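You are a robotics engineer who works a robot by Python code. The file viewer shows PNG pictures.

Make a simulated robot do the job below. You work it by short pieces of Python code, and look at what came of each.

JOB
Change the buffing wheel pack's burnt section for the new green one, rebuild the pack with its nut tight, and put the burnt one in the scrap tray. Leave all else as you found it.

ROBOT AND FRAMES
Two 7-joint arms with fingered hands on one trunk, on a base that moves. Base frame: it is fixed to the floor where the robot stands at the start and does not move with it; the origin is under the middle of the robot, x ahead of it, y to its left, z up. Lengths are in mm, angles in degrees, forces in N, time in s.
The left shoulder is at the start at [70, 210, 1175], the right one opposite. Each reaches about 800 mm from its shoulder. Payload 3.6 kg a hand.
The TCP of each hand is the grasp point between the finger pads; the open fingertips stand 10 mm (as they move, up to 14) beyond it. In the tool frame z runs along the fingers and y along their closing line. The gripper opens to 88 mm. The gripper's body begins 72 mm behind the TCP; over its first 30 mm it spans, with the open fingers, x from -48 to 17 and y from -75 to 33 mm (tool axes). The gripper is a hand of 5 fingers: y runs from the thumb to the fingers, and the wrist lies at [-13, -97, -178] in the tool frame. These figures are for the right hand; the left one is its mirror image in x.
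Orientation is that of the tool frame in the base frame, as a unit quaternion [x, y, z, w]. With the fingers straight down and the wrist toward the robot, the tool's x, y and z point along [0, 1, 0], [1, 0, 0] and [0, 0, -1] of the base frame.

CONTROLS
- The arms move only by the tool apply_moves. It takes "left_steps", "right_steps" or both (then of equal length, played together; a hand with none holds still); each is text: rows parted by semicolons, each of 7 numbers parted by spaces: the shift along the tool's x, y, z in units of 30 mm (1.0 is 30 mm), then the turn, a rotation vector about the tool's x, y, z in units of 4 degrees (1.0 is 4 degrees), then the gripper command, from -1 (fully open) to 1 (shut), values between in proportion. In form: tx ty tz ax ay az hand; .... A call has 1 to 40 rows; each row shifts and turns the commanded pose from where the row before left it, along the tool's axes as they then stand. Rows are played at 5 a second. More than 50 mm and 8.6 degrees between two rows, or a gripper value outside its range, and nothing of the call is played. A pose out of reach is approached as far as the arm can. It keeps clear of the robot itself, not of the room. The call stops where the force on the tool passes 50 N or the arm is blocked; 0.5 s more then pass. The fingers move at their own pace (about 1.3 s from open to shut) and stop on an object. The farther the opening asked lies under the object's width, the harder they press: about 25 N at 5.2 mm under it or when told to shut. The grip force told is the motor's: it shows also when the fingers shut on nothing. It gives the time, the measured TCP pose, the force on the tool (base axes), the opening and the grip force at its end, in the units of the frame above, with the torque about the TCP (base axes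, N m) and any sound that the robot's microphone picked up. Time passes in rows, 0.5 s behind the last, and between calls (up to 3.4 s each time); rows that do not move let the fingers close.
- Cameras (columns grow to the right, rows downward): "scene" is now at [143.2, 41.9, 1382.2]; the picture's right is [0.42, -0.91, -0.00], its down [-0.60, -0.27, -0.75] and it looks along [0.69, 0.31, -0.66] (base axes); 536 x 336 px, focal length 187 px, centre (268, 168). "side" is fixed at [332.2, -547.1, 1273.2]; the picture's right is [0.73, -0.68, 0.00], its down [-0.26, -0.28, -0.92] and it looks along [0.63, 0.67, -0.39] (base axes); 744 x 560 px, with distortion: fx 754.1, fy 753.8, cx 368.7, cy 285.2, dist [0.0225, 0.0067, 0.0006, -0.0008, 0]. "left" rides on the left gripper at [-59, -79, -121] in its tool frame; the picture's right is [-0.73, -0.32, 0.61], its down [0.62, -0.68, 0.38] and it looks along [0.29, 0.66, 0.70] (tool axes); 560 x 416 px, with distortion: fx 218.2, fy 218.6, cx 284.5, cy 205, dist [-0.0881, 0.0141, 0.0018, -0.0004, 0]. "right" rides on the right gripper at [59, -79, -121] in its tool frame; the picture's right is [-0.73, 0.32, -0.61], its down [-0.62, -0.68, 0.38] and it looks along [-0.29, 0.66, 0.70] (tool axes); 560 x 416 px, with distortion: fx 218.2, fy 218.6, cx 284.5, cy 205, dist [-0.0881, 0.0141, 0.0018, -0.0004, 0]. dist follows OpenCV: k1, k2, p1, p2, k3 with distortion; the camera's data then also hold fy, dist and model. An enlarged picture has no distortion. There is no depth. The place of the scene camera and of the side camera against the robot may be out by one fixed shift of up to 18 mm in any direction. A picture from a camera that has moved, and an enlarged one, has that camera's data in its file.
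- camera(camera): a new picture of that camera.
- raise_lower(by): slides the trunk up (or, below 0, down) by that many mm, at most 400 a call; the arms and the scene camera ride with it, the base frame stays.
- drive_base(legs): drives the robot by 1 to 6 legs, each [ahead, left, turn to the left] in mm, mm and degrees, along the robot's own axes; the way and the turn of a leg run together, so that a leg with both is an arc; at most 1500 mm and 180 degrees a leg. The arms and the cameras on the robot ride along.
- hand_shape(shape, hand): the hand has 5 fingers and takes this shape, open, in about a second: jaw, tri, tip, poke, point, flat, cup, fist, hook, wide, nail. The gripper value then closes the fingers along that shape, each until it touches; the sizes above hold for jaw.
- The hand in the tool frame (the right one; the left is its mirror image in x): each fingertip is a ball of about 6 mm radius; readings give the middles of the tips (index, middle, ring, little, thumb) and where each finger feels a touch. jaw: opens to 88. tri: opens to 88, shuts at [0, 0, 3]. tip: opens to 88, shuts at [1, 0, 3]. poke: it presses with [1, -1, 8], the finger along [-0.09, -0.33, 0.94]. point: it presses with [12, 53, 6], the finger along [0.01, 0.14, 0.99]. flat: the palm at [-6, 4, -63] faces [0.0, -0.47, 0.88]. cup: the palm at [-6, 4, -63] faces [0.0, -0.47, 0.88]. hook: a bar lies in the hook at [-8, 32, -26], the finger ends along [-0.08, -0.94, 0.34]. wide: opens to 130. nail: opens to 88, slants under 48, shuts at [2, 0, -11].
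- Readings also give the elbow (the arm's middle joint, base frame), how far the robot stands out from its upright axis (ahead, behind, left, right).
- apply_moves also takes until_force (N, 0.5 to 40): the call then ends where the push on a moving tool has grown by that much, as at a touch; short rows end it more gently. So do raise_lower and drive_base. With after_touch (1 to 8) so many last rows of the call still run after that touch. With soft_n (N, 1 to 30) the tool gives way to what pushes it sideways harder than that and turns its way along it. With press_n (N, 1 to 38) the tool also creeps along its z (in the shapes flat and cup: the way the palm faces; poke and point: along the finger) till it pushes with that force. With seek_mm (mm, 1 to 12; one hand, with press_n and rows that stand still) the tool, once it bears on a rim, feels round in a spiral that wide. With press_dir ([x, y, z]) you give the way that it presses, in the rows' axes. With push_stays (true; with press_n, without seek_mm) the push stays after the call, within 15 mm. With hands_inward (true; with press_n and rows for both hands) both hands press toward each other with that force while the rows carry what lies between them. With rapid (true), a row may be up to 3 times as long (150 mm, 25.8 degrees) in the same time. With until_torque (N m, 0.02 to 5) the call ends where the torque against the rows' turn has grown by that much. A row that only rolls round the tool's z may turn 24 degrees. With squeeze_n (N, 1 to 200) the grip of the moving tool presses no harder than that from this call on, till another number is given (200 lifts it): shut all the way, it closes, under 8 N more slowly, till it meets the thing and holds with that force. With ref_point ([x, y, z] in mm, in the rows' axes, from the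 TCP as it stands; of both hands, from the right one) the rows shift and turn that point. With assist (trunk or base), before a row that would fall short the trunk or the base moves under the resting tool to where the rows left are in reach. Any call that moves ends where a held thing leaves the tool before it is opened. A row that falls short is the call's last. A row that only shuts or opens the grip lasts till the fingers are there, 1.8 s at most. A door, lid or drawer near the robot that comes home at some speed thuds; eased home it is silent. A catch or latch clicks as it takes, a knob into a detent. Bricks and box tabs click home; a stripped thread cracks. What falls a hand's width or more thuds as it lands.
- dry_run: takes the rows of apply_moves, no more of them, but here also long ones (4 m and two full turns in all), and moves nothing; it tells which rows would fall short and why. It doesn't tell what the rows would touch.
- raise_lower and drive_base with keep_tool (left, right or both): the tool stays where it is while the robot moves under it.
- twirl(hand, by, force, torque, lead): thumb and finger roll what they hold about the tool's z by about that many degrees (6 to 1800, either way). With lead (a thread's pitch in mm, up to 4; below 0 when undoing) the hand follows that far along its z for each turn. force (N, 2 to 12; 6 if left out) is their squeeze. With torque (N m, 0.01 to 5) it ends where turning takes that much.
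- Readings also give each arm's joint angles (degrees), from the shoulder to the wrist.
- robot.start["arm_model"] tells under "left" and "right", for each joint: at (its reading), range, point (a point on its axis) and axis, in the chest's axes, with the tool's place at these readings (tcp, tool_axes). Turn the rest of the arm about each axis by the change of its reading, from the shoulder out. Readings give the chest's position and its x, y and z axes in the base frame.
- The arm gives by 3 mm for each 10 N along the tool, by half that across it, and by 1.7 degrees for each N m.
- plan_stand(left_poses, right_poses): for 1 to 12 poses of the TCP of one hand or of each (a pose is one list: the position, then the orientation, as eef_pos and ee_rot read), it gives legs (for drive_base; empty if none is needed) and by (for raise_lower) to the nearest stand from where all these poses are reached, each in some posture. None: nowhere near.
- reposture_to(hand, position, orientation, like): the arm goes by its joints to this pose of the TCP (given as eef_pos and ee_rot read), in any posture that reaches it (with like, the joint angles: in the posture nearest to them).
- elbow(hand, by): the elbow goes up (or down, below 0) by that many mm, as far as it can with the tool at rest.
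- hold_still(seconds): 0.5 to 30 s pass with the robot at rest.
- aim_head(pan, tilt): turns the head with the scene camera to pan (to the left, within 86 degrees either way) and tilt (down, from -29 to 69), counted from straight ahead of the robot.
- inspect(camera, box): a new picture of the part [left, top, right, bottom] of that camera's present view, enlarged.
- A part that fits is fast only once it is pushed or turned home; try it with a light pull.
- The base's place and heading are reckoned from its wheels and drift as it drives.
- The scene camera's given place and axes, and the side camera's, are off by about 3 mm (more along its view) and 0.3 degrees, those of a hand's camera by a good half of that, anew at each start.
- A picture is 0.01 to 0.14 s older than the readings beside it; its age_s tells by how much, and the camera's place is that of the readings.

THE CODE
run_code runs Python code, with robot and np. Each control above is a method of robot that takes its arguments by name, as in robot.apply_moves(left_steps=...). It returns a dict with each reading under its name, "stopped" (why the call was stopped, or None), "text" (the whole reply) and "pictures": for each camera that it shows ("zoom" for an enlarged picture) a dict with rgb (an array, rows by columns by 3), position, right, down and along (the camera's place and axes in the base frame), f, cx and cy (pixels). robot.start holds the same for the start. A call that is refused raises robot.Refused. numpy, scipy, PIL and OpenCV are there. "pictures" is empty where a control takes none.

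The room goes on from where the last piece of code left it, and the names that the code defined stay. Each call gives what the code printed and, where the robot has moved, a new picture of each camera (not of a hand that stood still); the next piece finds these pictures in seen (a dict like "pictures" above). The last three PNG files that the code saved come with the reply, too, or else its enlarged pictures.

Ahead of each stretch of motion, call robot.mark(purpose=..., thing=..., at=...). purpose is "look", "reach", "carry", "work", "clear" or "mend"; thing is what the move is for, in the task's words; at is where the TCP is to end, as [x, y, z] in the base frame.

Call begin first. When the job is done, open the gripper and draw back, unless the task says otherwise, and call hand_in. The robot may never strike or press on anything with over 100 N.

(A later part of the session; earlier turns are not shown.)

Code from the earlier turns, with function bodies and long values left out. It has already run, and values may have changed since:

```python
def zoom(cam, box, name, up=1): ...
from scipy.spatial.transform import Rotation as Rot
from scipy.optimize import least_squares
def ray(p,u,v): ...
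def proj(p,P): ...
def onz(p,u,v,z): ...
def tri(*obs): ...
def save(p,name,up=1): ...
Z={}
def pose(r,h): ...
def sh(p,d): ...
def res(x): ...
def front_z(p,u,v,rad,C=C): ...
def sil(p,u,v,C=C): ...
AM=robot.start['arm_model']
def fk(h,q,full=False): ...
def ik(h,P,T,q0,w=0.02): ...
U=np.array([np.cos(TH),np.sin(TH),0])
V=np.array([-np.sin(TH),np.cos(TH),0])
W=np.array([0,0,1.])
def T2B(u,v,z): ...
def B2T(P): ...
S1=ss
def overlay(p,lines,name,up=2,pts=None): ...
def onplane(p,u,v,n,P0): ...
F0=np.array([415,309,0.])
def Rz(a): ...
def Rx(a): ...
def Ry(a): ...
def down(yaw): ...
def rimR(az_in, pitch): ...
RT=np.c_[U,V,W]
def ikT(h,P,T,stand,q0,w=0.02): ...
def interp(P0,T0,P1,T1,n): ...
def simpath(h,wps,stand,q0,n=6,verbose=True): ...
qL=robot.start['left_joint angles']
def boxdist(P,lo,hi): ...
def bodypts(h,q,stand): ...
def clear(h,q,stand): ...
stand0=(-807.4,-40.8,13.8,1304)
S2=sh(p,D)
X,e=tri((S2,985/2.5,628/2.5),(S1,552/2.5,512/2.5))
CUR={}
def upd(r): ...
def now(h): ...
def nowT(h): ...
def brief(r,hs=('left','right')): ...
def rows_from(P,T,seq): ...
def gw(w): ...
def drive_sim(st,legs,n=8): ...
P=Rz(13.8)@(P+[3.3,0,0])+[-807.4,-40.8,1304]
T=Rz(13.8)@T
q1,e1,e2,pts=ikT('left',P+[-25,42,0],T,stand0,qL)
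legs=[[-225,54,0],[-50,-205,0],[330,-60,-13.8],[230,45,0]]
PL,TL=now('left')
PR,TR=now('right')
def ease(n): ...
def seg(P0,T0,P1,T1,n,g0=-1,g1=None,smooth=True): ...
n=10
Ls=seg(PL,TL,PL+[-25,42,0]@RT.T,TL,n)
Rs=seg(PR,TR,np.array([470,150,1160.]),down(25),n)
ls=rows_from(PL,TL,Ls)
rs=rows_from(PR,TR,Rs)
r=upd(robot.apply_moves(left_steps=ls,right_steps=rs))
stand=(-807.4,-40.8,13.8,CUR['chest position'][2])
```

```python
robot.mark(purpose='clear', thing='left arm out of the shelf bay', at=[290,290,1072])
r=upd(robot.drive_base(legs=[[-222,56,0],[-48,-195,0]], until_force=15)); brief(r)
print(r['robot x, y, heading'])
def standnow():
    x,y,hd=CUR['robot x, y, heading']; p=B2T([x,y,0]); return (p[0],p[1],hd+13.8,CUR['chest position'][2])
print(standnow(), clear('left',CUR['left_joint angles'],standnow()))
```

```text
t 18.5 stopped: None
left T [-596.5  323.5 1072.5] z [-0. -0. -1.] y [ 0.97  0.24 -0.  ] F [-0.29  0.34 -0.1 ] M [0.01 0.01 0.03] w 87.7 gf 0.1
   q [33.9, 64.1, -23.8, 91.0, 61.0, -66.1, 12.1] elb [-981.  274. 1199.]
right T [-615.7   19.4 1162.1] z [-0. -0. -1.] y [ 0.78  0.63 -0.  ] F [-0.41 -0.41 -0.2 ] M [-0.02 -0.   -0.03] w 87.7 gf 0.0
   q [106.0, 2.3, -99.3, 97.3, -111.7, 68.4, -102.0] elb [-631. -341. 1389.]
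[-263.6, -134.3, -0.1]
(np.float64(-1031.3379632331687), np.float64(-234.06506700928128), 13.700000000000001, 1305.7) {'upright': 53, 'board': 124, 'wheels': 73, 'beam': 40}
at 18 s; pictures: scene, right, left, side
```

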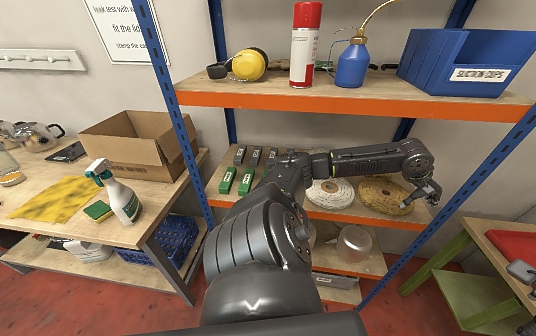

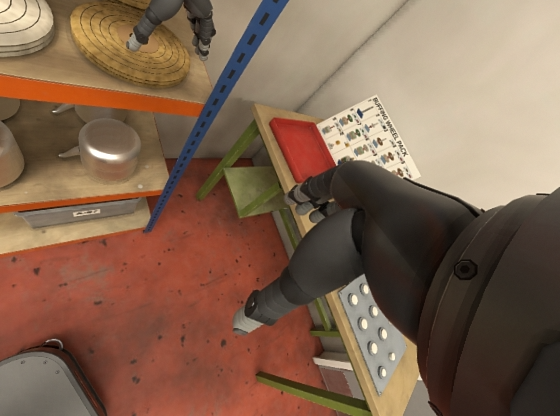

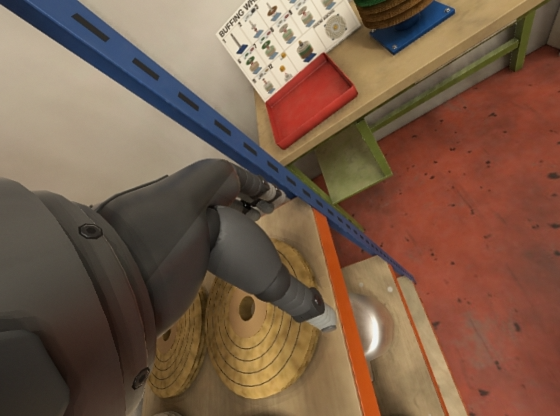

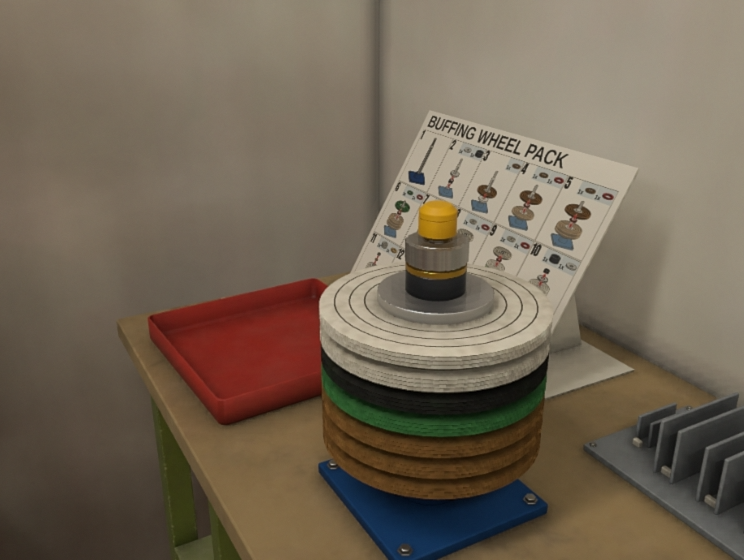

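```python
def curve(keys,n,smooth=True):
    # keys: list of (P,T,g); a rounded path through them by a Bezier-like blend of corners
    from scipy.interpolate import PchipInterpolator
    from scipy.spatial.transform import Slerp
    Ps=np.array([k[0] for k in keys],float); Rs=Rot.from_matrix([k[1] for k in keys]); G=np.array([k[2] for k in keys],float)
    L=[0]
    for i in range(1,len(keys)):
        L.append(L[-1]+max(np.linalg.norm(Ps[i]-Ps[i-1])/40, np.degrees((Rs[i]*Rs[i-1].inv()).magnitude())/7, 0.3))
    L=np.array(L); tot=L[-1]
    if n is None: n=int(np.ceil(tot*1.25))+2
    s=np.linspace(0,1,n+1)[1:]
    if smooth:
        a=min(0.25,3.0/n); v=1/(1-a)
        s=np.where(s<a,v*s*s/(2*a),np.where(s>1-a,1-v*(1-s)**2/(2*a),v*(s-a/2)))
    s=np.clip(s*tot,0,tot)
    pp=PchipInterpolator(L,Ps); sl=Slerp(L,Rs)
    return [(pp(x),sl(x).as_matrix(),float(np.interp(x,L,G))) for x in s]
def simseq(h,seq,stand=None,q0=None,every=3,shelf=True):
    stand=stand or standnow(); q=np.array(q0 if q0 is not None else CUR[h+'_joint angles'],float)
    for i,(p,t,g) in enumerate(seq):
        q,e1,e2,pts=ikT(h,p,t,stand,q)
        if i%every==every-1 or i==len(seq)-1 or e1>1: print(i,np.round(p),'err',round(e1,1),'q',np.round(q),'elb',np.round(pts[3]),'wr',np.round(pts[5]), min(clear(h,q,stand).values()) if (h=='left' and shelf) else '')
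    return q
st_=standnow()
def chest2T(p,T,st): return Rz(st[2])@np.array(p,float)+[st[0],st[1],st[3]], Rz(st[2])@T
P0,T0=nowT('left')
Pm,Tm=chest2T([450,340,-240],Rz(0)@Rx(-25)@down(45),st_)
Pe,Te=chest2T([420,300,-255],rimR(-75,30),st_)
seqL=curve([(P0,T0,-1),(Pm,Tm,-0.5),(Pe,Te,gw(30))],None)
qe=simseq('left',seqL)
legs=[[250,-65,-13.7],[290,48,0]]
for s_ in drive_sim(st_,legs,5): print(np.round(s_),clear('left',qe,s_))
```

```text
2 [-614.  297. 1072.] err 0.0 q [ 28.  67. -22.  99.  59. -68.  27.] elb [-997.  276. 1206.] wr [-708.  287. 1252.] 57
5 [-647.  248. 1069.] err 0.0 q [ 19.  72. -18. 112.  58. -72.  55.] elb [-1022.   280.  1216.] wr [-734.  242. 1253.] 82
8 [-670.  212. 1067.] err 0.0 q [ 13.  73. -14. 120.  58. -77.  78.] elb [-1034.   281.  1221.] wr [-751.  212. 1253.] 78
11 [-680.  191. 1064.] err 0.0 q [ 15.  74. -16. 121.  64. -80.  94.] elb [-1033.   282.  1224.] wr [-752.  206. 1253.] 75
14 [-687.  175. 1060.] err 0.0 q [ 16.  75. -19. 120.  73. -80. 108.] elb [-1033.   284.  1231.] wr [-750.  212. 1250.] 68
17 [-692.  163. 1056.] err 0.0 q [ 13.  75. -17. 118.  82. -79. 119.] elb [-1038.   283.  1230.] wr [-751.  223. 1240.] 70
20 [-694.  157. 1052.] err 0.0 q [  8.  76. -15. 115.  91. -76. 128.] elb [-1044.   283.  1231.] wr [-755.  239. 1227.] 69
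22 [-694.  157. 1051.] err 0.0 q [  7.  76. -14. 114.  93. -75. 130.] elb [-1046.   283.  1231.] wr [-756.  243. 1223.] 69
[-980. -236.   11. 1306.] {'upright': 150, 'board': 175, 'wheels': 164, 'beam': 70}
[-928. -241.    8. 1306.] {'upright': 136, 'board': 192, 'wheels': 183, 'beam': 73}
[-877. -248.    5. 1306.] {'upright': 126, 'board': 213, 'wheels': 194, 'beam': 79}
[-826. -257.    3. 1306.] {'upright': 128, 'board': 238, 'wheels': 200, 'beam': 88}
[-776. -269.    0. 1306.] {'upright': 127, 'board': 255, 'wheels': 208, 'beam': 101}
[-718. -259.    0. 1306.] {'upright': 97, 'board': 252, 'wheels': 203, 'beam': 93}
[-660. -250.    0. 1306.] {'upright': 61, 'board': 248, 'wheels': 199, 'beam': 86}
[-602. -240.    0. 1306.] {'upright': 32, 'board': 245, 'wheels': 195, 'beam': 80}
[-544. -230.    0. 1306.] {'upright': 22, 'board': 243, 'wheels': 195, 'beam': 73}
[-486. -221.    0. 1306.] {'upright': 34, 'board': 246, 'wheels': 208, 'beam': 82}
at 18 s; pictures: none, as the robot has not moved
```

```python
def margin(h,q):
    lo,hi=np.array(AM[h]['range']).T; return float(np.minimum(q-lo,hi-q).min())
def scan(h,P,T,stand,N=40,seed=0):
    rng=np.random.default_rng(seed); lo,hi=np.array(AM[h]['range']).T; out=[]
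    for i in range(N):
        q0=rng.uniform(lo*0.7+hi*0.3,lo*0.3+hi*0.7) if i%2 else rng.uniform(lo,hi)
        q,e1,e2,pts=ikT(h,P,T,stand,q0,w=0.005)
        if e1<1 and e2<0.5 and margin(h,q)>3 and all(np.abs(q-o[0]).max()>12 for o in out): out.append((q,pts[3]))
    out.sort(key=lambda o:(o[0][5]>0,o[1][2]))
    for q,e in out: print('  ',np.round(q),'elb',np.round(e),'m',round(margin(h,q)), min(clear(h,q,stand).values()) if h=='left' else '')
    return out
SF=(-490,-190,0,1305)
for nm,P,T in [('wait',[-70,110,1050],rimR(-75,30)),('rim',[0,95,968],rimR(-90,25)),('rim-70',[-32,89,968],rimR(-70,25)),('rimup',[-32,89,1100],rimR(-70,25)),('park',[-150,-300,850],rimR(-70,25)),('tray',[-115,337,840],rimR(0,40)),('tray-30',[-100,385,840],rimR(-30,40))]:
    print(nm); scan('left',P,T,SF)
```

```text
wait
   [ 14.  80. -24. 114.  95. -70. 129.] elb [-379.  320. 1251.] m 11 11
   [ 40.  85. -54. 114.  99. -65. 128.] elb [-374.  322. 1278.] m 16 14
   [ 61.  86. -76. 114. 100. -63. 128.] elb [-371.  323. 1287.] m 18 16
   [ 114.   84. -131.  114.  104.  -58.  127.] elb [-365.  322. 1309.] m 16 22
   [ 10.  78. -18. 114. -86.  73. -51.] elb [-381.  318. 1241.] m 8 10
   [ 19.  82. -30. 114. -83.  69. -51.] elb [-377.  321. 1260.] m 12 11
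   [ 32.  84. -44. 114. -82.  66. -51.] elb [-375.  322. 1272.] m 15 13
   [ 47.  85. -60. 114. -80.  64. -52.] elb [-373.  323. 1281.] m 17 15
   [ 60.  86. -74. 114. -80.  63. -52.] elb [-371.  323. 1287.] m 18 16
   [  88.   86. -104.  114.  -78.   61.  -52.] elb [-369.  323. 1297.] m 20 18
   [-43. 100.  23. 114. -72.  53. -55.] elb [-357.  319. 1334.] m 23 31
   [-33. 115.   2. 114. -55.  39. -65.] elb [-326.  297. 1399.] m 30 68
   [ 125.    2.  144.  114.   73.   54. -166.] elb [-156.   47. 1462.] m 3 279
rim
   [ 47.  62. -62.  84. 101. -70. 100.] elb [-289.  279. 1204.] m 11 109
   [ 58.  64. -77.  84. 107. -65.  99.] elb [-281.  282. 1226.] m 16 115
   [  86.   62. -118.   84.  125.  -53.   92.] elb [-256.  279. 1281.] m 28 137
   [  99.   57. -139.   84.  140.  -46.   84.] elb [-236.  266. 1313.] m 8 157
   [ 97.  -4. 134.  84. -96. -75.  15.] elb [-112.   16. 1321.] m 6 279
   [ 39.  60. -50.  84. -85.  75. -79.] elb [-295.  273. 1183.] m 6 107
   [ 48.  62. -63.  84. -79.  70. -80.] elb [-288.  279. 1205.] m 11 110
   [ 59.  64. -79.  84. -73.  65. -81.] elb [-281.  283. 1228.] m 16 115
   [  95.   59. -132.   84.  -46.   48.  -93.] elb [-243.  271. 1303.] m 15 149
   [  98.   -3.  138.   84.   81.   72. -165.] elb [-113.   25. 1330.] m 7 279
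rim-70
   [ 22.  69. -41. 103.  89. -60. 128.] elb [-351.  299. 1197.] m 21 45
   [ 50.  75. -75. 103.  98. -50. 128.] elb [-333.  308. 1242.] m 31 57
   [ 63.  75. -91. 103. 101. -46. 127.] elb [-325.  308. 1258.] m 35 65
   [  99.   71. -134.  103.  114.  -35.  121.] elb [-297.  302. 1304.] m 13 93
   [ 12.  63. -25. 103. -96.  68. -52.] elb [-362.  287. 1164.] m 13 44
   [ 26.  71. -46. 103. -89.  58. -52.] elb [-348.  302. 1206.] m 23 46
   [ 41.  74. -65. 103. -85.  52. -52.] elb [-338.  307. 1231.] m 29 53
   [  95.   72. -130.  103.  -68.   36.  -57.] elb [-301.  303. 1298.] m 17 88
   [  98.  -11.  133.  103.  101.   74. -165.] elb [-115.  -17. 1328.] m 7 279
rimup
   [ 26.  73. -24. 112.  96. -77. 138.] elb [-353.  310. 1228.] m 4 38
   [ 39.  78. -41. 112. 100. -71. 137.] elb [-353.  316. 1257.] m 10 36
   [ 65.  82. -71. 112. 104. -65. 135.] elb [-351.  319. 1284.] m 16 36
   [ 124.   79. -137.  112.  112.  -56.  132.] elb [-343.  316. 1333.] m 10 44
   [-31. 121.   5. 112. 139. -37. 113.] elb [-312.  280. 1428.] m 25 88
   [ 33.  77. -34. 112. -81.  73. -43.] elb [-353.  314. 1247.] m 8 36
   [ 53.  81. -57. 112. -78.  68. -44.] elb [-352.  318. 1274.] m 13 36
   [ 70.  82. -77. 112. -75.  65. -45.] elb [-350.  319. 1288.] m 16 37
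   [ 123.   79. -135.  112.  -68.   56.  -48.] elb [-344.  317. 1331.] m 12 44
   [-46. 104.  31. 112. -64.  52. -50.] elb [-339.  313. 1350.] m 20 49
   [-32. 118.   8. 112. -46.  40. -62.] elb [-318.  289. 1415.] m 29 79
   [ 129.   -3.  142.  112.   73.   62. -154.] elb [-168.   22. 1482.] m 5 279
park
   [  5.   9. -53. 102.  17. -71. 164.] elb [-377.   44. 1001.] m 8 259
   [-13. -11. -31. 102.   4. -76. 136.] elb [-460.  -52. 1008.] m 5 279
   [  51.   17. -107.  102.   30.  -50. -145.] elb [-190.   84. 1111.] m 27 270
   [  24.   18.  -76.  102. -155.   63.    6.] elb [-292.   87. 1034.] m 9 247
   [  43.   19.  -98.  102. -151.   54.   26.] elb [-218.   92. 1085.] m 13 264
   [  58.   15. -114.  102. -150.   47.   43.] elb [-170.   73. 1134.] m 14 274
   [  76.    2. -136.  102. -156.   36.   74.] elb [-127.   11. 1211.] m 8 279
tray
   [ 54.  -0. 107.  87. -41. -77.  79.] elb [-175.   47. 1121.] m 4 200
   [ 65.   5. 120.  87. -51. -68.  70.] elb [-149.   70. 1167.] m 13 200
   [ -22.   64.   -3.   87. -116.   51.   -1.] elb [-445.  294. 1167.] m 30 4
   [  66.    5.  120.   87.  129.   68. -111.] elb [-149.   71. 1170.] m 13 200
   [ -18.   72.  -16.   87. -110.   43.    3.] elb [-426.  309. 1200.] m 38 -9
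   [ -11.   77.  -29.   87. -106.   37.    6.] elb [-410.  315. 1220.] m 44 -9
   [   1.   80.  -45.   87. -104.   33.    8.] elb [-398.  318. 1233.] m 48 -3
   [  11.   81.  -57.   87. -102.   31.    9.] elb [-391.  319. 1240.] m 50 1
   [  32.   83.  -81.   87. -100.   28.   10.] elb [-380.  320. 1250.] m 53 10
   [  72.   81. -128.   87.  -96.   22.   12.] elb [-358.  319. 1268.] m 19 30
tray-30
   [ 61.  20. 117.  63. -60. -73.  52.] elb [-182.  150. 1160.] m 8 215
   [ 71.  26. 131.  63. -76. -62.  48.] elb [-176.  174. 1200.] m 16 216
   [ 25.  76. -67.  63. 113. -40. 119.] elb [-367.  311. 1221.] m 41 25
   [ 78.  33. 143.  63. -90. -53.  47.] elb [-182.  200. 1231.] m 4 214
   [ 44.  77. -93.  63. 123. -36. 116.] elb [-353.  311. 1234.] m 41 37
   [  -6.   58.   -2.   63. -104.   62.  -58.] elb [-406.  279. 1141.] m 19 24
   [ -3.  65. -16.  63. -93.  55. -57.] elb [-399.  295. 1169.] m 26 13
   [  2.  70. -30.  63. -84.  50. -57.] elb [-390.  303. 1189.] m 31 13
   [ 14.  74. -51.  63. -74.  44. -59.] elb [-377.  309. 1209.] m 37 19
   [  73.   28.  134.   63.  100.   60. -133.] elb [-176.  181. 1209.] m 13 216
   [ 32.  77. -77.  63. -63.  39. -62.] elb [-362.  311. 1226.] m 42 30
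   [  68.   75. -127.   63.  -40.   32.  -72.] elb [-331.  309. 1251.] m 20 58
at 18 s; pictures: none, as the robot has not moved
```

```python
for SF in [(-460,-205,0,1305)]:
    print(SF)
    simpath('right',[('cap',[0,0,1075],down(25)),('nut70',[0,0,1050],down(80)),('nut-20',[0,0,1050],down(-15)),('nut',[0,0,1100],down(25)),('pad',[-117,-225,840],down(25)),('pad',[-36,-306,840],down(25)),('up',[0,-150,1050],down(-40)),('rim',[0,-95,968],rimR(90,25)),('rimup',[0,-95,1100],rimR(90,25)),('park',[-117,-480,850],rimR(90,25)),('gr',[170,-345,960],Ry(-70)@down(-90))],SF,CUR['right_joint angles'])
    simpath('left',[('wait',[0,170,1050],rimR(-90,25)),('rim',[0,95,968],rimR(-90,25)),('rimup',[0,95,1100],rimR(-90,25)),('park',[-117,-290,850],rimR(-90,25)),('rimup',[0,95,1100],rimR(-90,25)),('tray',[-60,420,840],rimR(-65,40))],SF,qe)
st_=standnow(); P0,T0=nowT('left')
Pm,Tm=chest2T([490,390,-240],Rx(-25)@down(45),st_)
Pe,Te=chest2T([460,375,-255],rimR(-90,25),st_)
seqL=curve([(P0,T0,-1),(Pm,Tm,-0.5),(Pe,Te,gw(30))],None)
qe=simseq('left',seqL)
legs=[[265,-70,-13.7],[190,0,0],[112,66,0]]
for s_ in drive_sim(st_,legs,4): print(np.round(s_),clear('left',qe,s_))
```

```text
(-460, -205, 0, 1305)
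right cap        err   0.0/ 0.0 q [  96.  -10. -106.   85. -120.   64.  -97.] elb [ -94. -334. 1331.] wr [ -82.  -52. 1253.]
right nut70      err   9.2/ 9.2 q [  94.   -3. -110.   81.  -90.   34. -171.] elb [ -86. -371. 1317.] wr [ -22. -100. 1227.]
right nut-20     err   9.3/ 9.3 q [  97.  -22. -113.   74. -111.   80.  -64.] elb [-117. -276. 1331.] wr [ -94.   -3. 1229.]
right nut        err   0.5/ 0.0 q [ 102.  -11. -107.   86. -115.   62.  -97.] elb [ -99. -333. 1360.] wr [ -82.  -52. 1278.]
right pad        err  12.9/12.9 q [  84.    2. -146.  114. -163.   62.  -52.] elb [ -87. -413. 1252.] wr [-191. -253. 1030.]
right pad        err  15.1/ 4.3 q [  18.   38.  -55.  107. -163.   54. -145.] elb [-296. -586. 1066.] wr [-111. -364. 1021.]
right up         err   2.7/ 0.0 q [ 111.  -11. -125.   94.  -95.   80.  -38.] elb [-107. -336. 1396.] wr [ -82.  -97. 1228.]
right rim        err   0.0/ 0.0 q [  83.   15. -113.   91.  -90.   38.  -16.] elb [ -90. -468. 1256.] wr [ -13. -215. 1131.]
right rimup      err   0.0/ 0.0 q [  96.   19. -105.  100.  -80.   49.  -13.] elb [ -92. -489. 1331.] wr [ -13. -215. 1263.]
right park       err   0.0/ 0.0 q [  66.   71. -120.   99.  -67.   30.  -88.] elb [-284. -699. 1241.] wr [-130. -600. 1013.]
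right gr         err  21.2/21.2 q [  83.    0. -146.   68. -142.   80.   42.] elb [ -89. -401. 1244.] wr [  19. -256. 1014.]
left wait       err   0.0/ 0.0 q [ 52.  76. -60.  84. 110. -80.  92.] elb [-302.  295. 1256.] wr [ -13.  290. 1213.]
left rim        err   0.0/ 0.0 q [ 46.  69. -65.  89. 104. -67.  99.] elb [-284.  280. 1220.] wr [ -13.  215. 1131.]
left rimup      err   0.0/ 0.0 q [ 61.  75. -63.  98. 109. -80. 109.] elb [-294.  295. 1267.] wr [ -13.  215. 1263.]
left park       err   0.0/ 0.0 q [ 36.  24. -83. 100.  47. -56. 164.] elb [-215.  104. 1073.] wr [-130. -170. 1013.]
left rimup      err   0.0/ 0.0 q [ 61.  75. -63.  98. 109. -80. 109.] elb [-294.  295. 1267.] wr [ -13.  215. 1263.]
left tray       err  15.3/15.3 q [ 43.  55. -69.  11. 117. -67.  57.] elb [-248.  240. 1168.] wr [-113.  464. 1037.]
2 [-607.  310. 1072.] err 0.0 q [ 30.  66. -22.  95.  60. -68.  24.] elb [-988.  275. 1203.] wr [-700.  300. 1252.] 49
5 [-627.  285. 1070.] err 0.0 q [ 25.  68. -20. 102.  59. -73.  46.] elb [-1003.   277.  1205.] wr [-714.  278. 1253.] 62
8 [-643.  266. 1067.] err 0.0 q [ 21.  69. -16. 106.  60. -77.  65.] elb [-1013.   277.  1206.] wr [-724.  265. 1253.] 61
11 [-654.  255. 1064.] err 0.0 q [ 24.  71. -21. 104.  68. -80.  78.] elb [-1013.   281.  1217.] wr [-722.  275. 1254.] 62
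14 [-663.  247. 1060.] err 0.0 q [ 34.  74. -34.  98.  83. -80.  85.] elb [-1008.   286.  1238.] wr [-716.  300. 1248.] 52
17 [-670.  241. 1055.] err 0.0 q [ 44.  76. -47.  91.  98. -80.  90.] elb [-1003.   289.  1250.] wr [-713.  328. 1233.] 50
20 [-673.  239. 1051.] err 0.0 q [ 52.  76. -59.  85. 109. -80.  92.] elb [-997.  289. 1257.] wr [-714.  351. 1215.] 45
21 [-673.  239. 1051.] err 0.0 q [ 52.  76. -60.  84. 110. -80.  92.] elb [-996.  289. 1257.] wr [-714.  353. 1214.] 45
[-963. -237.   10. 1306.] {'upright': 48, 'board': 108, 'wheels': 84, 'beam': 49}
[-895. -245.    7. 1306.] {'upright': 9, 'board': 129, 'wheels': 112, 'beam': 58}
[-827. -256.    3. 1306.] {'upright': 42, 'board': 162, 'wheels': 160, 'beam': 73}
[-760. -272.    0. 1306.] {'upright': 79, 'board': 229, 'wheels': 225, 'beam': 93}
[-713. -272.    0. 1306.] {'upright': 78, 'board': 255, 'wheels': 231, 'beam': 93}
[-665. -272.    0. 1306.] {'upright': 71, 'board': 278, 'wheels': 234, 'beam': 93}
[-618. -272.    0. 1306.] {'upright': 69, 'board': 282, 'wheels': 235, 'beam': 93}
[-570. -272.    0. 1306.] {'upright': 71, 'board': 283, 'wheels': 242, 'beam': 96}
[-542. -255.    0. 1306.] {'upright': 64, 'board': 281, 'wheels': 242, 'beam': 90}
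[-514. -239.    0. 1306.] {'upright': 66, 'board': 282, 'wheels': 246, 'beam': 92}
[-486. -222.    0. 1306.] {'upright': 76, 'board': 285, 'wheels': 253, 'beam': 100}
[-458. -206.    0. 1306.] {'upright': 92, 'board': 292, 'wheels': 263, 'beam': 114}
at 18 s; pictures: none, as the robot has not moved
```

```python
st_=standnow(); P0,T0=nowT('left')
Pm,Tm=chest2T([480,360,-240],Rx(-25)@down(45),st_)
Pe,Te=chest2T([450,330,-250],rimR(-82,28),st_)
seqL=curve([(P0,T0,-1),(Pm,Tm,-0.5),(Pe,Te,gw(30))],None)
qe=simseq('left',seqL,every=7)
legs=[[250,-75,-13.7],[190,0,0],[95,88,0]]
for s_ in drive_sim(st_,legs,4): print(np.round(s_),clear('left',qe,s_))
def rowsT(h,seq):
    P,T=nowT(h); return rows_from(P,T,seq)
print(robot.dry_run(left_steps=rowsT('left',seqL))['text'])
```

```text
6 [-635.  256. 1068.] err 0.0 q [ 23.  68. -19. 108.  57. -75.  56.] elb [-1008.   276.  1203.] wr [-720.  252. 1253.] 74
13 [-661.  212. 1063.] err 0.0 q [ 28.  73. -28. 110.  73. -80.  93.] elb [-1013.   284.  1229.] wr [-724.  244. 1253.] 70
20 [-672.  193. 1056.] err 0.0 q [ 27.  74. -30. 101.  96. -80. 112.] elb [-1017.   285.  1232.] wr [-724.  287. 1229.] 67
22 [-672.  193. 1056.] err 0.0 q [ 27.  74. -30. 100.  99. -79. 114.] elb [-1018.   285.  1232.] wr [-725.  292. 1225.] 67
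[-966. -239.   10. 1306.] {'upright': 97, 'board': 151, 'wheels': 134, 'beam': 72}
[-902. -249.    7. 1306.] {'upright': 77, 'board': 176, 'wheels': 164, 'beam': 80}
[-838. -262.    3. 1306.] {'upright': 96, 'board': 208, 'wheels': 204, 'beam': 94}
[-775. -279.    0. 1306.] {'upright': 113, 'board': 262, 'wheels': 216, 'beam': 112}
[-727. -279.    0. 1306.] {'upright': 103, 'board': 262, 'wheels': 216, 'beam': 112}
[-680. -279.    0. 1306.] {'upright': 87, 'board': 262, 'wheels': 216, 'beam': 112}
[-632. -279.    0. 1306.] {'upright': 76, 'board': 262, 'wheels': 216, 'beam': 112}
[-585. -279.    0. 1306.] {'upright': 75, 'board': 262, 'wheels': 218, 'beam': 112}
[-561. -257.    0. 1306.] {'upright': 54, 'board': 253, 'wheels': 210, 'beam': 96}
[-537. -235.    0. 1306.] {'upright': 38, 'board': 248, 'wheels': 207, 'beam': 85}
[-514. -213.    0. 1306.] {'upright': 32, 'board': 246, 'wheels': 207, 'beam': 81}
[-490. -191.    0. 1306.] {'upright': 37, 'board': 248, 'wheels': 211, 'beam': 84}
every row is in reach
left fingertips at the last pose, as now bent (base frame): [[190.0, 217.0, 1011.0], [176.0, 215.0, 1010.0], [162.0, 216.0, 1012.0], [147.0, 227.0, 1021.0], [191.0, 172.0, 1099.0]]
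at 18 s; pictures: scene, side
```

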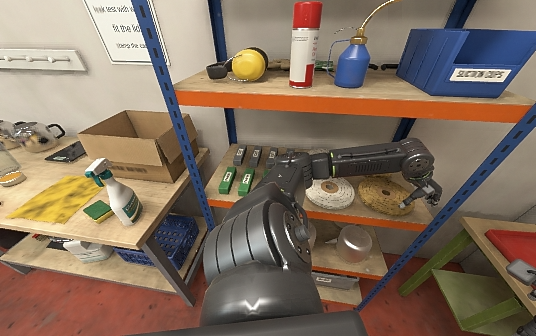

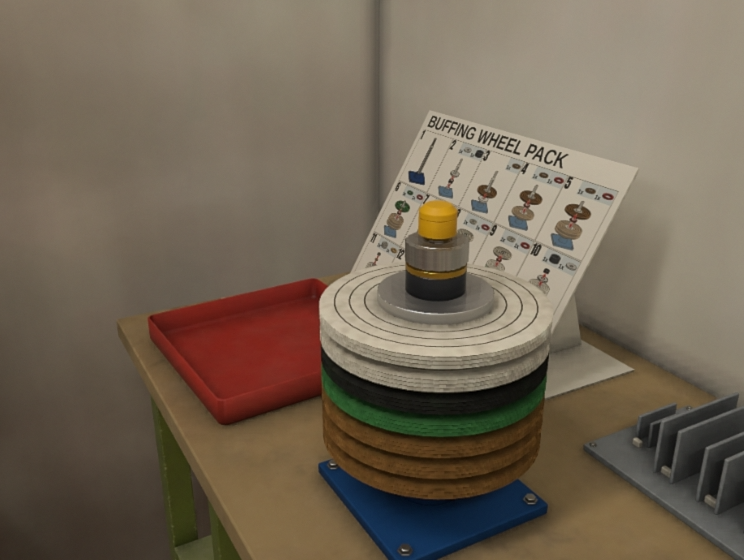

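```python
robot.mark(purpose='reach', thing='buffing wheel pack', at=list(T2B(-10,-50,1160)))
r=upd(robot.apply_moves(left_steps=rowsT('left',seqL))); brief(r,['left'])
legs=[[250,-75,-13.7],[200,0,0],[95,79,0]]
cl=min(min(clear('left',CUR['left_joint angles'],s_).values()) for s_ in drive_sim(standnow(),legs,6)); print('clear',cl)
if cl>30 and not r['stopped']:
    r=upd(robot.aim_head(pan=0,tilt=52))
    r=upd(robot.drive_base(legs=legs)); brief(r); print(standnow(), r['stands out'])
```

```text
t 23.5 stopped: None
left T [-673.7  192.3 1056.4] z [ 0.32 -0.82 -0.47] y [-0.17  0.44 -0.88] F [-0.36 -0.19 -0.5 ] M [0.   0.   0.02] w 30.0 gf 0.0
   q [36.3, 77.1, -42.1, 100.4, 101.6, -76.1, 113.0] elb [-1020.   285.  1248.]
  > left joints allow a turn about the tool's z of: [60.0, -10.0]
clear 43
t 30.3 stopped: None
left T [ -36.9  133.5 1055. ] z [ 0.12 -0.87 -0.47] y [-0.06  0.47 -0.88] F [-1.36  0.08 -0.3 ] M [ 0.01  0.03 -0.02] w 29.9 gf 0.0
   q [36.4, 76.9, -42.1, 100.2, 101.5, -76.3, 113.0] elb [-352.  303. 1247.]
right T [ -20.7  -48.2 1160. ] z [-0. -0. -1.] y [ 0.91  0.42 -0.01] F [ 0.12 -0.07  0.7 ] M [-0.    0.02 -0.02] w 87.7 gf 0.1
   q [105.9, 2.2, -99.4, 97.2, -111.7, 68.3, -102.0] elb [-123. -395. 1385.]
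(np.float64(-490.21084602024706), np.float64(-198.46039011377965), 0.20000000000000107, 1306.1) [538.0, 267.0, 575.0, 267.0]
at 30 s; pictures: scene, right, left, side
```

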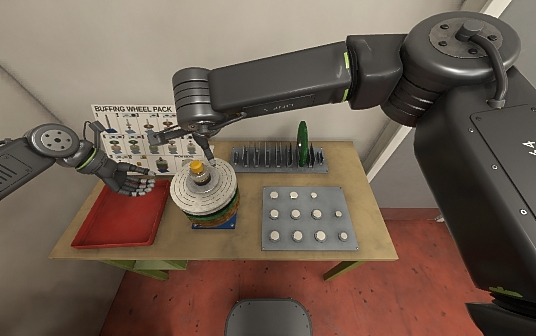

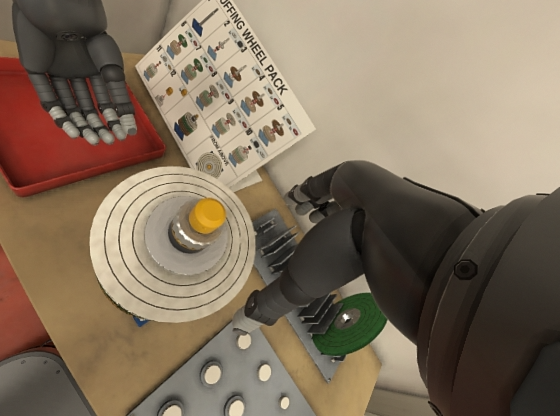

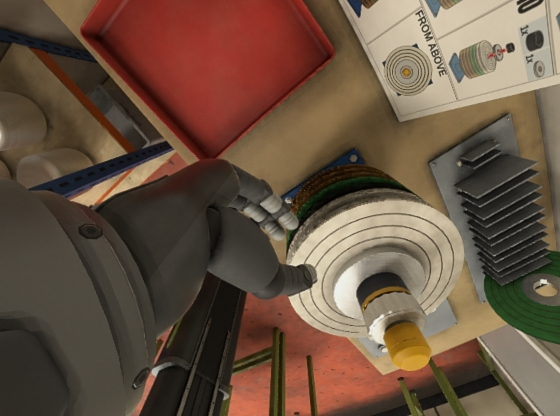

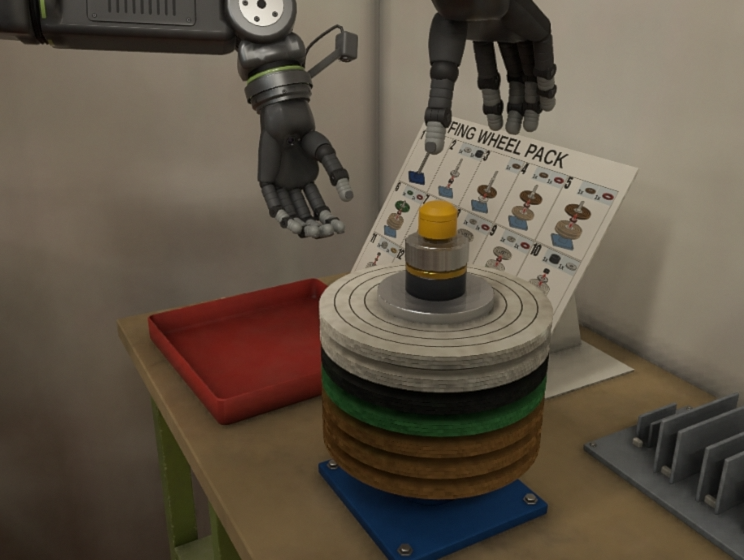

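```python
Z['sc_stand']=zoom('scene',[255,180,365,255],'a.png',2)
Z['r_cap']=zoom('right',[140,180,250,285],'b.png',2)
Z['l_cap']=zoom('left',[325,240,455,380],'c.png',2)
print(CUR['left_fingertips'],CUR['right_fingertips'])
```

```text
[[-4.4, 20.7, 3.4], [8.8, 19.8, 2.6], [23.4, 21.8, 0.4], [35.3, 22.7, -10.4], [-0.2, -22.1, 2.9]] [[4.5, 49.5, 2.3], [-9.0, 50.4, 2.9], [-22.5, 49.4, 1.2], [-36.4, 48.1, -16.7], [0.0, -50.2, 1.3]]
at 30 s; pictures: a.png, b.png, c.png
```

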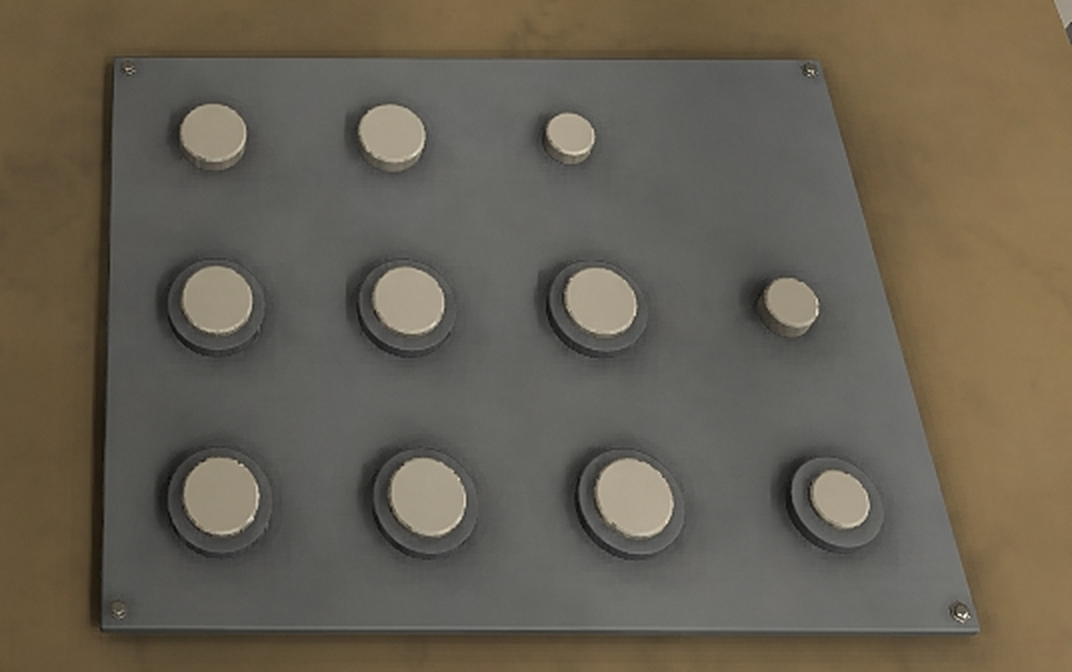

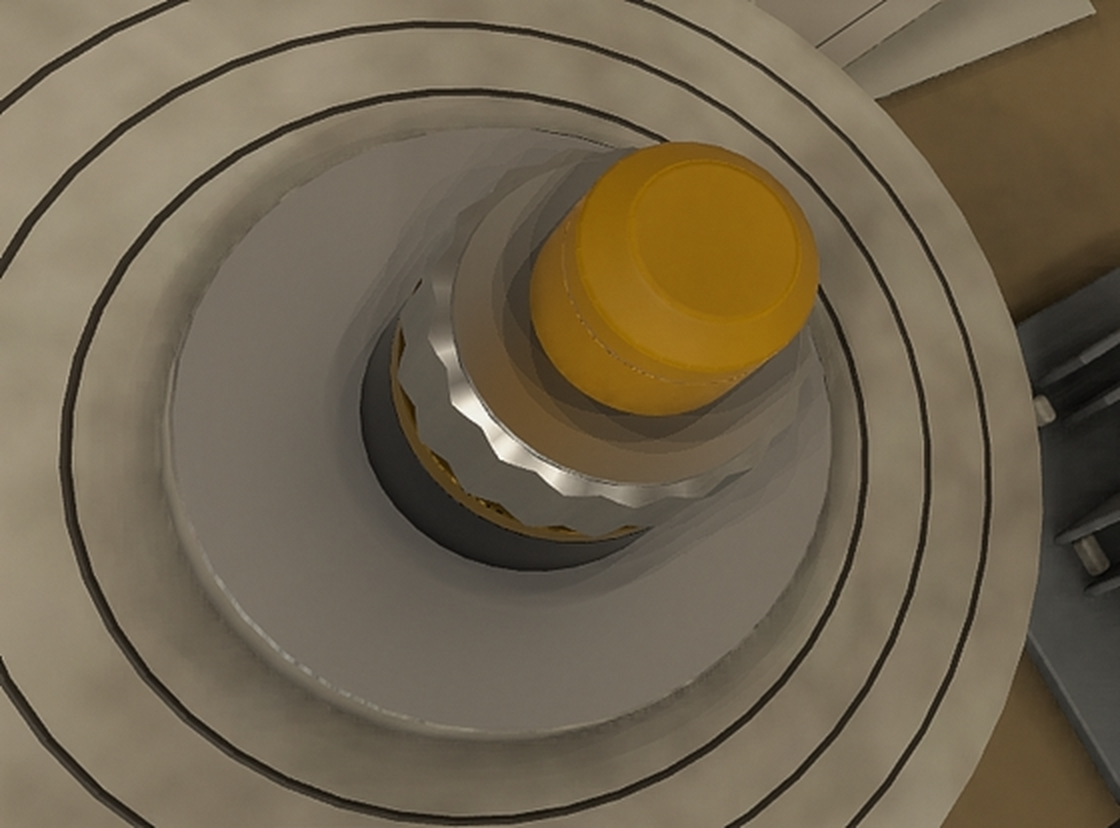

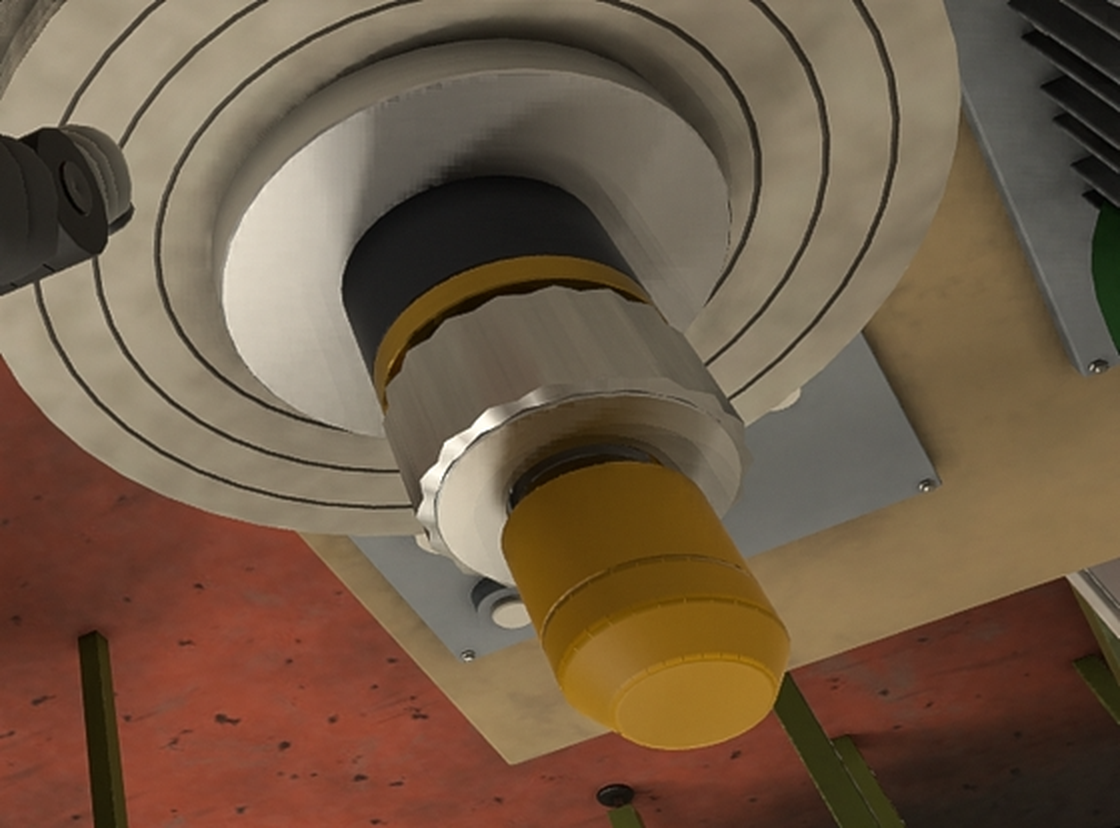

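```python
Z['sd_L']=zoom('side',[235,110,385,250],'a.png',1.5)
Z['sd_R']=zoom('side',[410,50,570,165],'b.png',1.5)
Z['sc_pack']=zoom('scene',[100,140,245,235],'c.png',2)
```

```text
at 30 s; pictures: a.png, b.png, c.png
```

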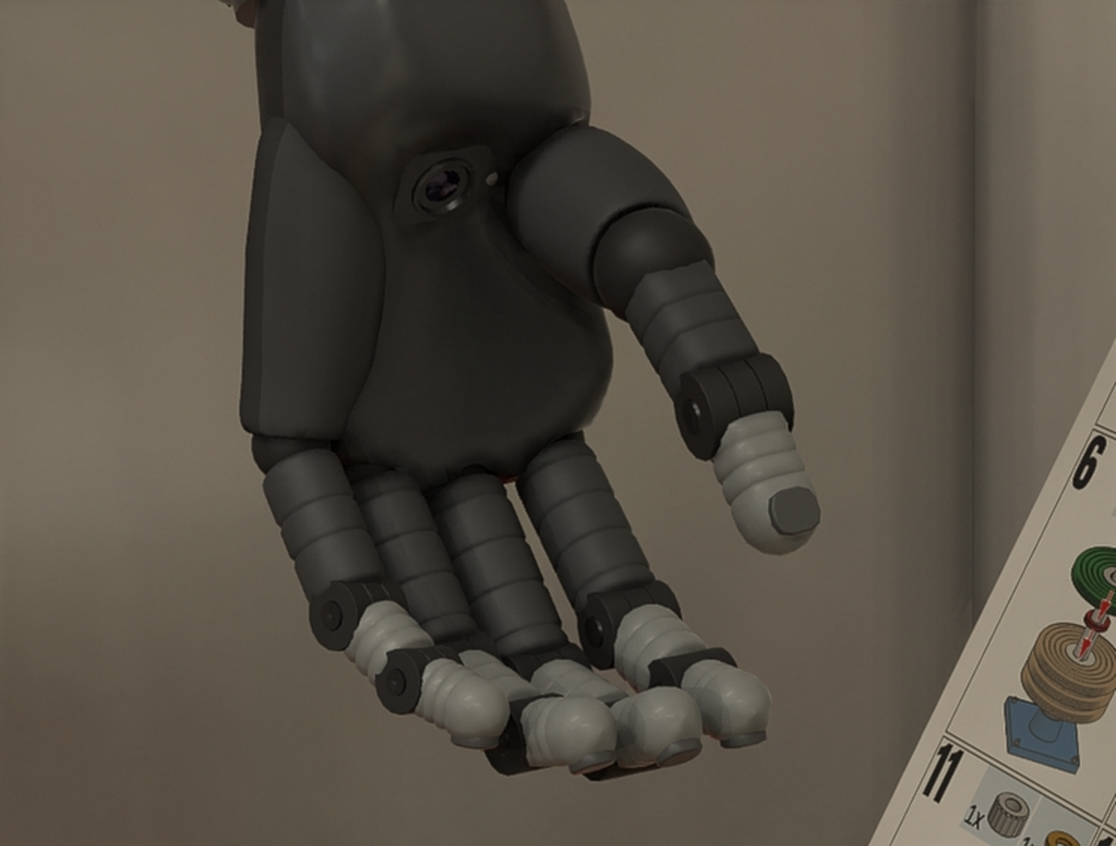

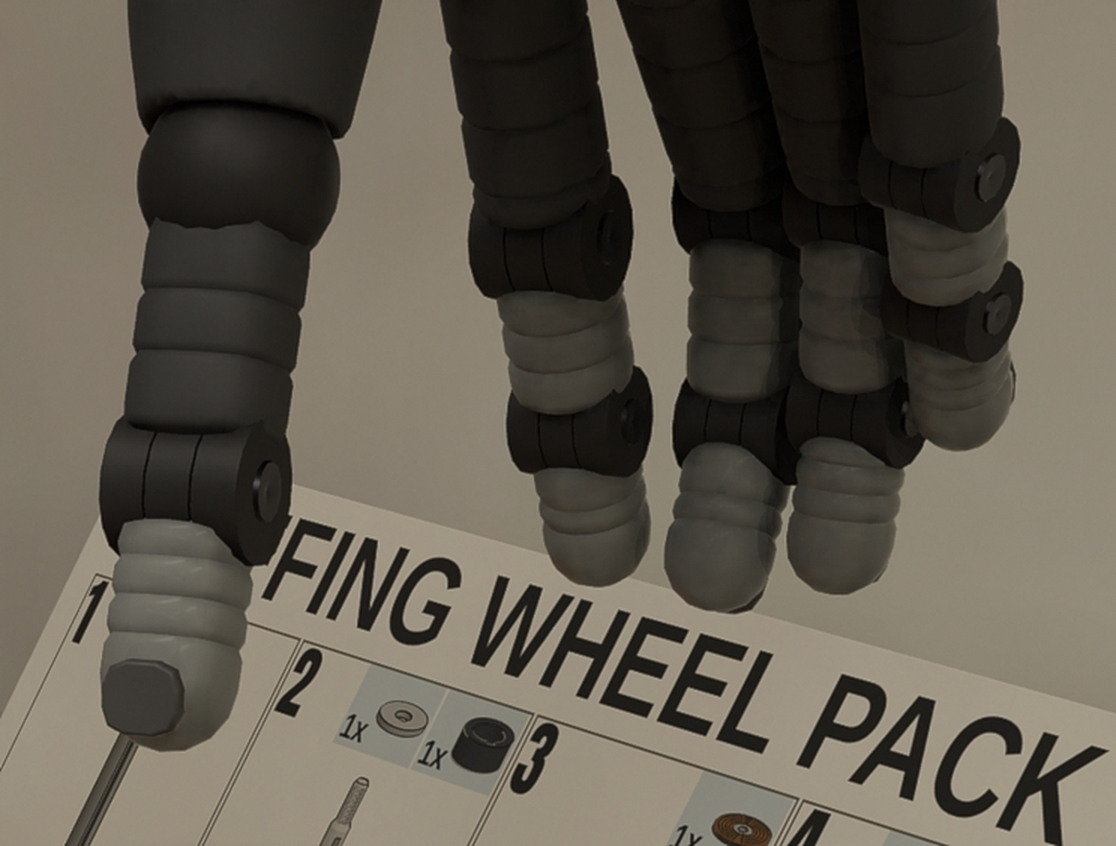

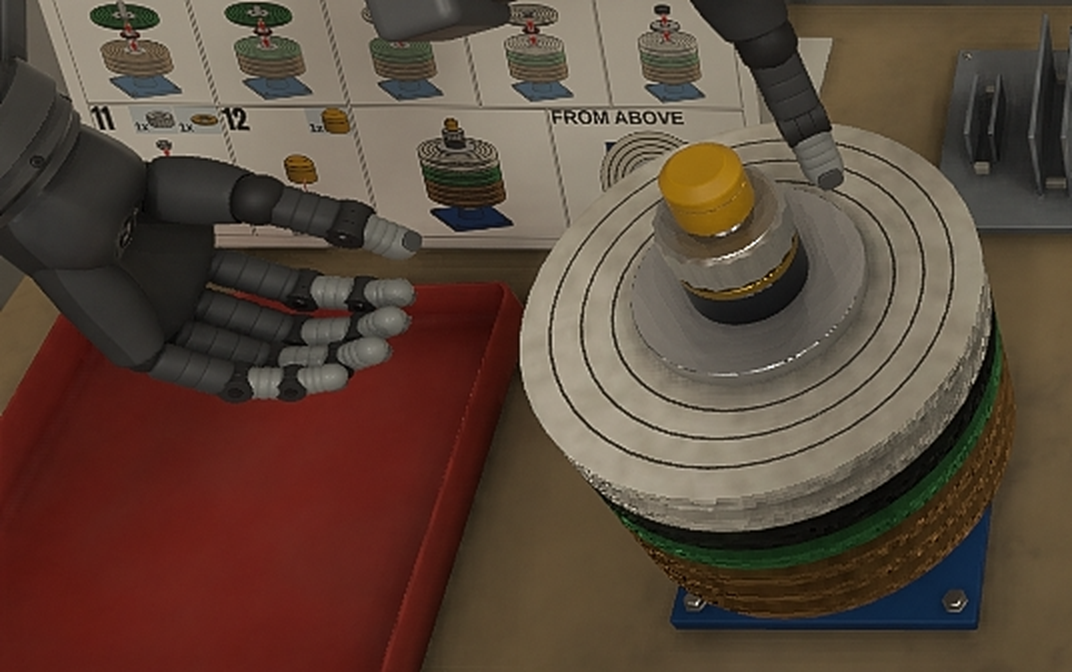

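```python
def tipsB(h,cur=None):
    cur=cur or CUR
    P=np.array(cur[h+'_eef_pos'],float); T=Rot.from_quat(cur[h+'_ee_rot']).as_matrix()
    return np.array(cur[h+'_fingertips'])@T.T+P
def corr(p,x):
    # x: shift (3, in camera axes) and small turn (3, degrees, camera axes)
    A=np.c_[p['right'],p['down'],p['along']]; q=dict(p)
    q['position']=np.array(p['position'],float)+A@x[:3]
    A2=A@Rot.from_rotvec(np.radians(x[3:6])).as_matrix()
    q['right'],q['down'],q['along']=A2.T; return q
tL,tR=tipsB('left'),tipsB('right')
OBS=[('side',Z['sd_L'],1.5,tL,[[735,700],[662,724],[580,733],[474,706],[778,513]]),
     ('side',Z['sd_R'],1.5,tR,[[595,537],[717,557],[841,542],[958,403],[172,683]]),
     ('scene',Z['sc_pack'],2,tL,[[398,292],[392,321],[373,352],[330,377],[402,242]]),
     ('scene',Z['sc_pack'],2,tR[4:],[[824,170]])]
CAPOBS=[('side',Z['side_top'],1.5,[566,85]),('scene',Z['sc_pack'],2,[698,170]),('right',Z['r_cap'],2,[717,238]),('left',Z['l_cap'],2,[698,703])]
names=['side','scene','right','left']
def mmres(p,X,uv,up):
    X=np.atleast_2d(X); z=(X-p['position'])@p['along']
    return ((proj(p,X)-np.array(uv)/up)*(z/p['f'])[:,None]).ravel()
def res(x):
    K={n:x[3+6*i:9+6*i] for i,n in enumerate(names)}; o=[]
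    for n,p,up,X,uv in OBS: o+=list(mmres(corr(p,K[n]),X,uv,up)/0.8)
    for n,p,up,uv in CAPOBS: o+=list(mmres(corr(p,K[n]),x[:3],uv,up)/0.3)
    for n in names:
        o+=list(K[n][:3]/(15 if n in('side','scene') else 1.2))+list(K[n][3:]/(0.3 if n in('side','scene') else 0.17))
    return o
s=least_squares(res,np.r_[793,-153,1090,np.zeros(24)])
print(s.x[:3], B2T(s.x[:3])); KC={n:s.x[3+6*i:9+6*i] for i,n in enumerate(names)}
for n in names: print(n,KC[n])
print(np.array(s.fun)[:40])
print('hand cams only',tri((Z['r_cap'],717/2,238/2),(Z['l_cap'],698/2,703/2)))
```

```text
[ 786.31 -144.81 1089.52] [  -9.22    6.17 1089.52]
side [-0.09  2.38  7.03  0.07 -0.03  0.16]
scene [-0.1  -7.6   8.4   0.14  0.02 -0.23]
right [ 0.4  -0.29  0.14  0.02  0.03  0.01]
left [-1.17  0.86  0.08 -0.04 -0.07  0.08]
[-0.58  1.45  0.3  -1.72 -0.51 -0.04  1.1  -0.05  0.08 -0.43  1.28 -0.36  0.23 -0.73 -1.5   1.17  0.34 -0.93  0.46  0.03  0.32  1.51 -1.77 -0.46
 -0.12  0.14  1.5  -0.92 -0.06  1.13 -0.19  0.76 -0.45  0.6   0.12 -0.82  0.08 -0.06 -0.24  0.18]
hand cams only (array([ 787.22, -145.19, 1088.45]), [1.1, 1.1])
at 30 s; pictures: none, as the robot has not moved
```

```python
C=np.array([786.5,-145.0])
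def T2B(u,v,z): return np.r_[C,0]+u*U+v*V+z*W
def B2T(P): 
    P=np.array(P)-np.r_[C,0]; return np.array([P@U,P@V,P[2]])
def cz(cam,box,name=None,up=2):
    p=corr(robot.inspect(camera=cam,box=box)['pictures']['zoom'],KC[cam])
    if name: save(p,name,up)
    return p
Z['r_stand']=cz('right',[150,315,310,416],'a.png')
Z['r_green']=cz('right',[285,275,400,385],'b.png')
Z['sc_rack']=cz('scene',[225,115,335,180],'c.png')
scs=corr(Z['sc_stand'],KC['scene'])
for u,v in [(103,627),(978,628),(114,58),(820,61)]: print(B2T(onz(scs,u/2,v/2,812)))
```

```text
[-154.95 -182.99  812.  ]
[-152.92 -520.84  812.  ]
[ 103.09 -181.47  812.  ]
[ 104.61 -521.01  812.  ]
at 30 s; pictures: a.png, b.png, c.png
```

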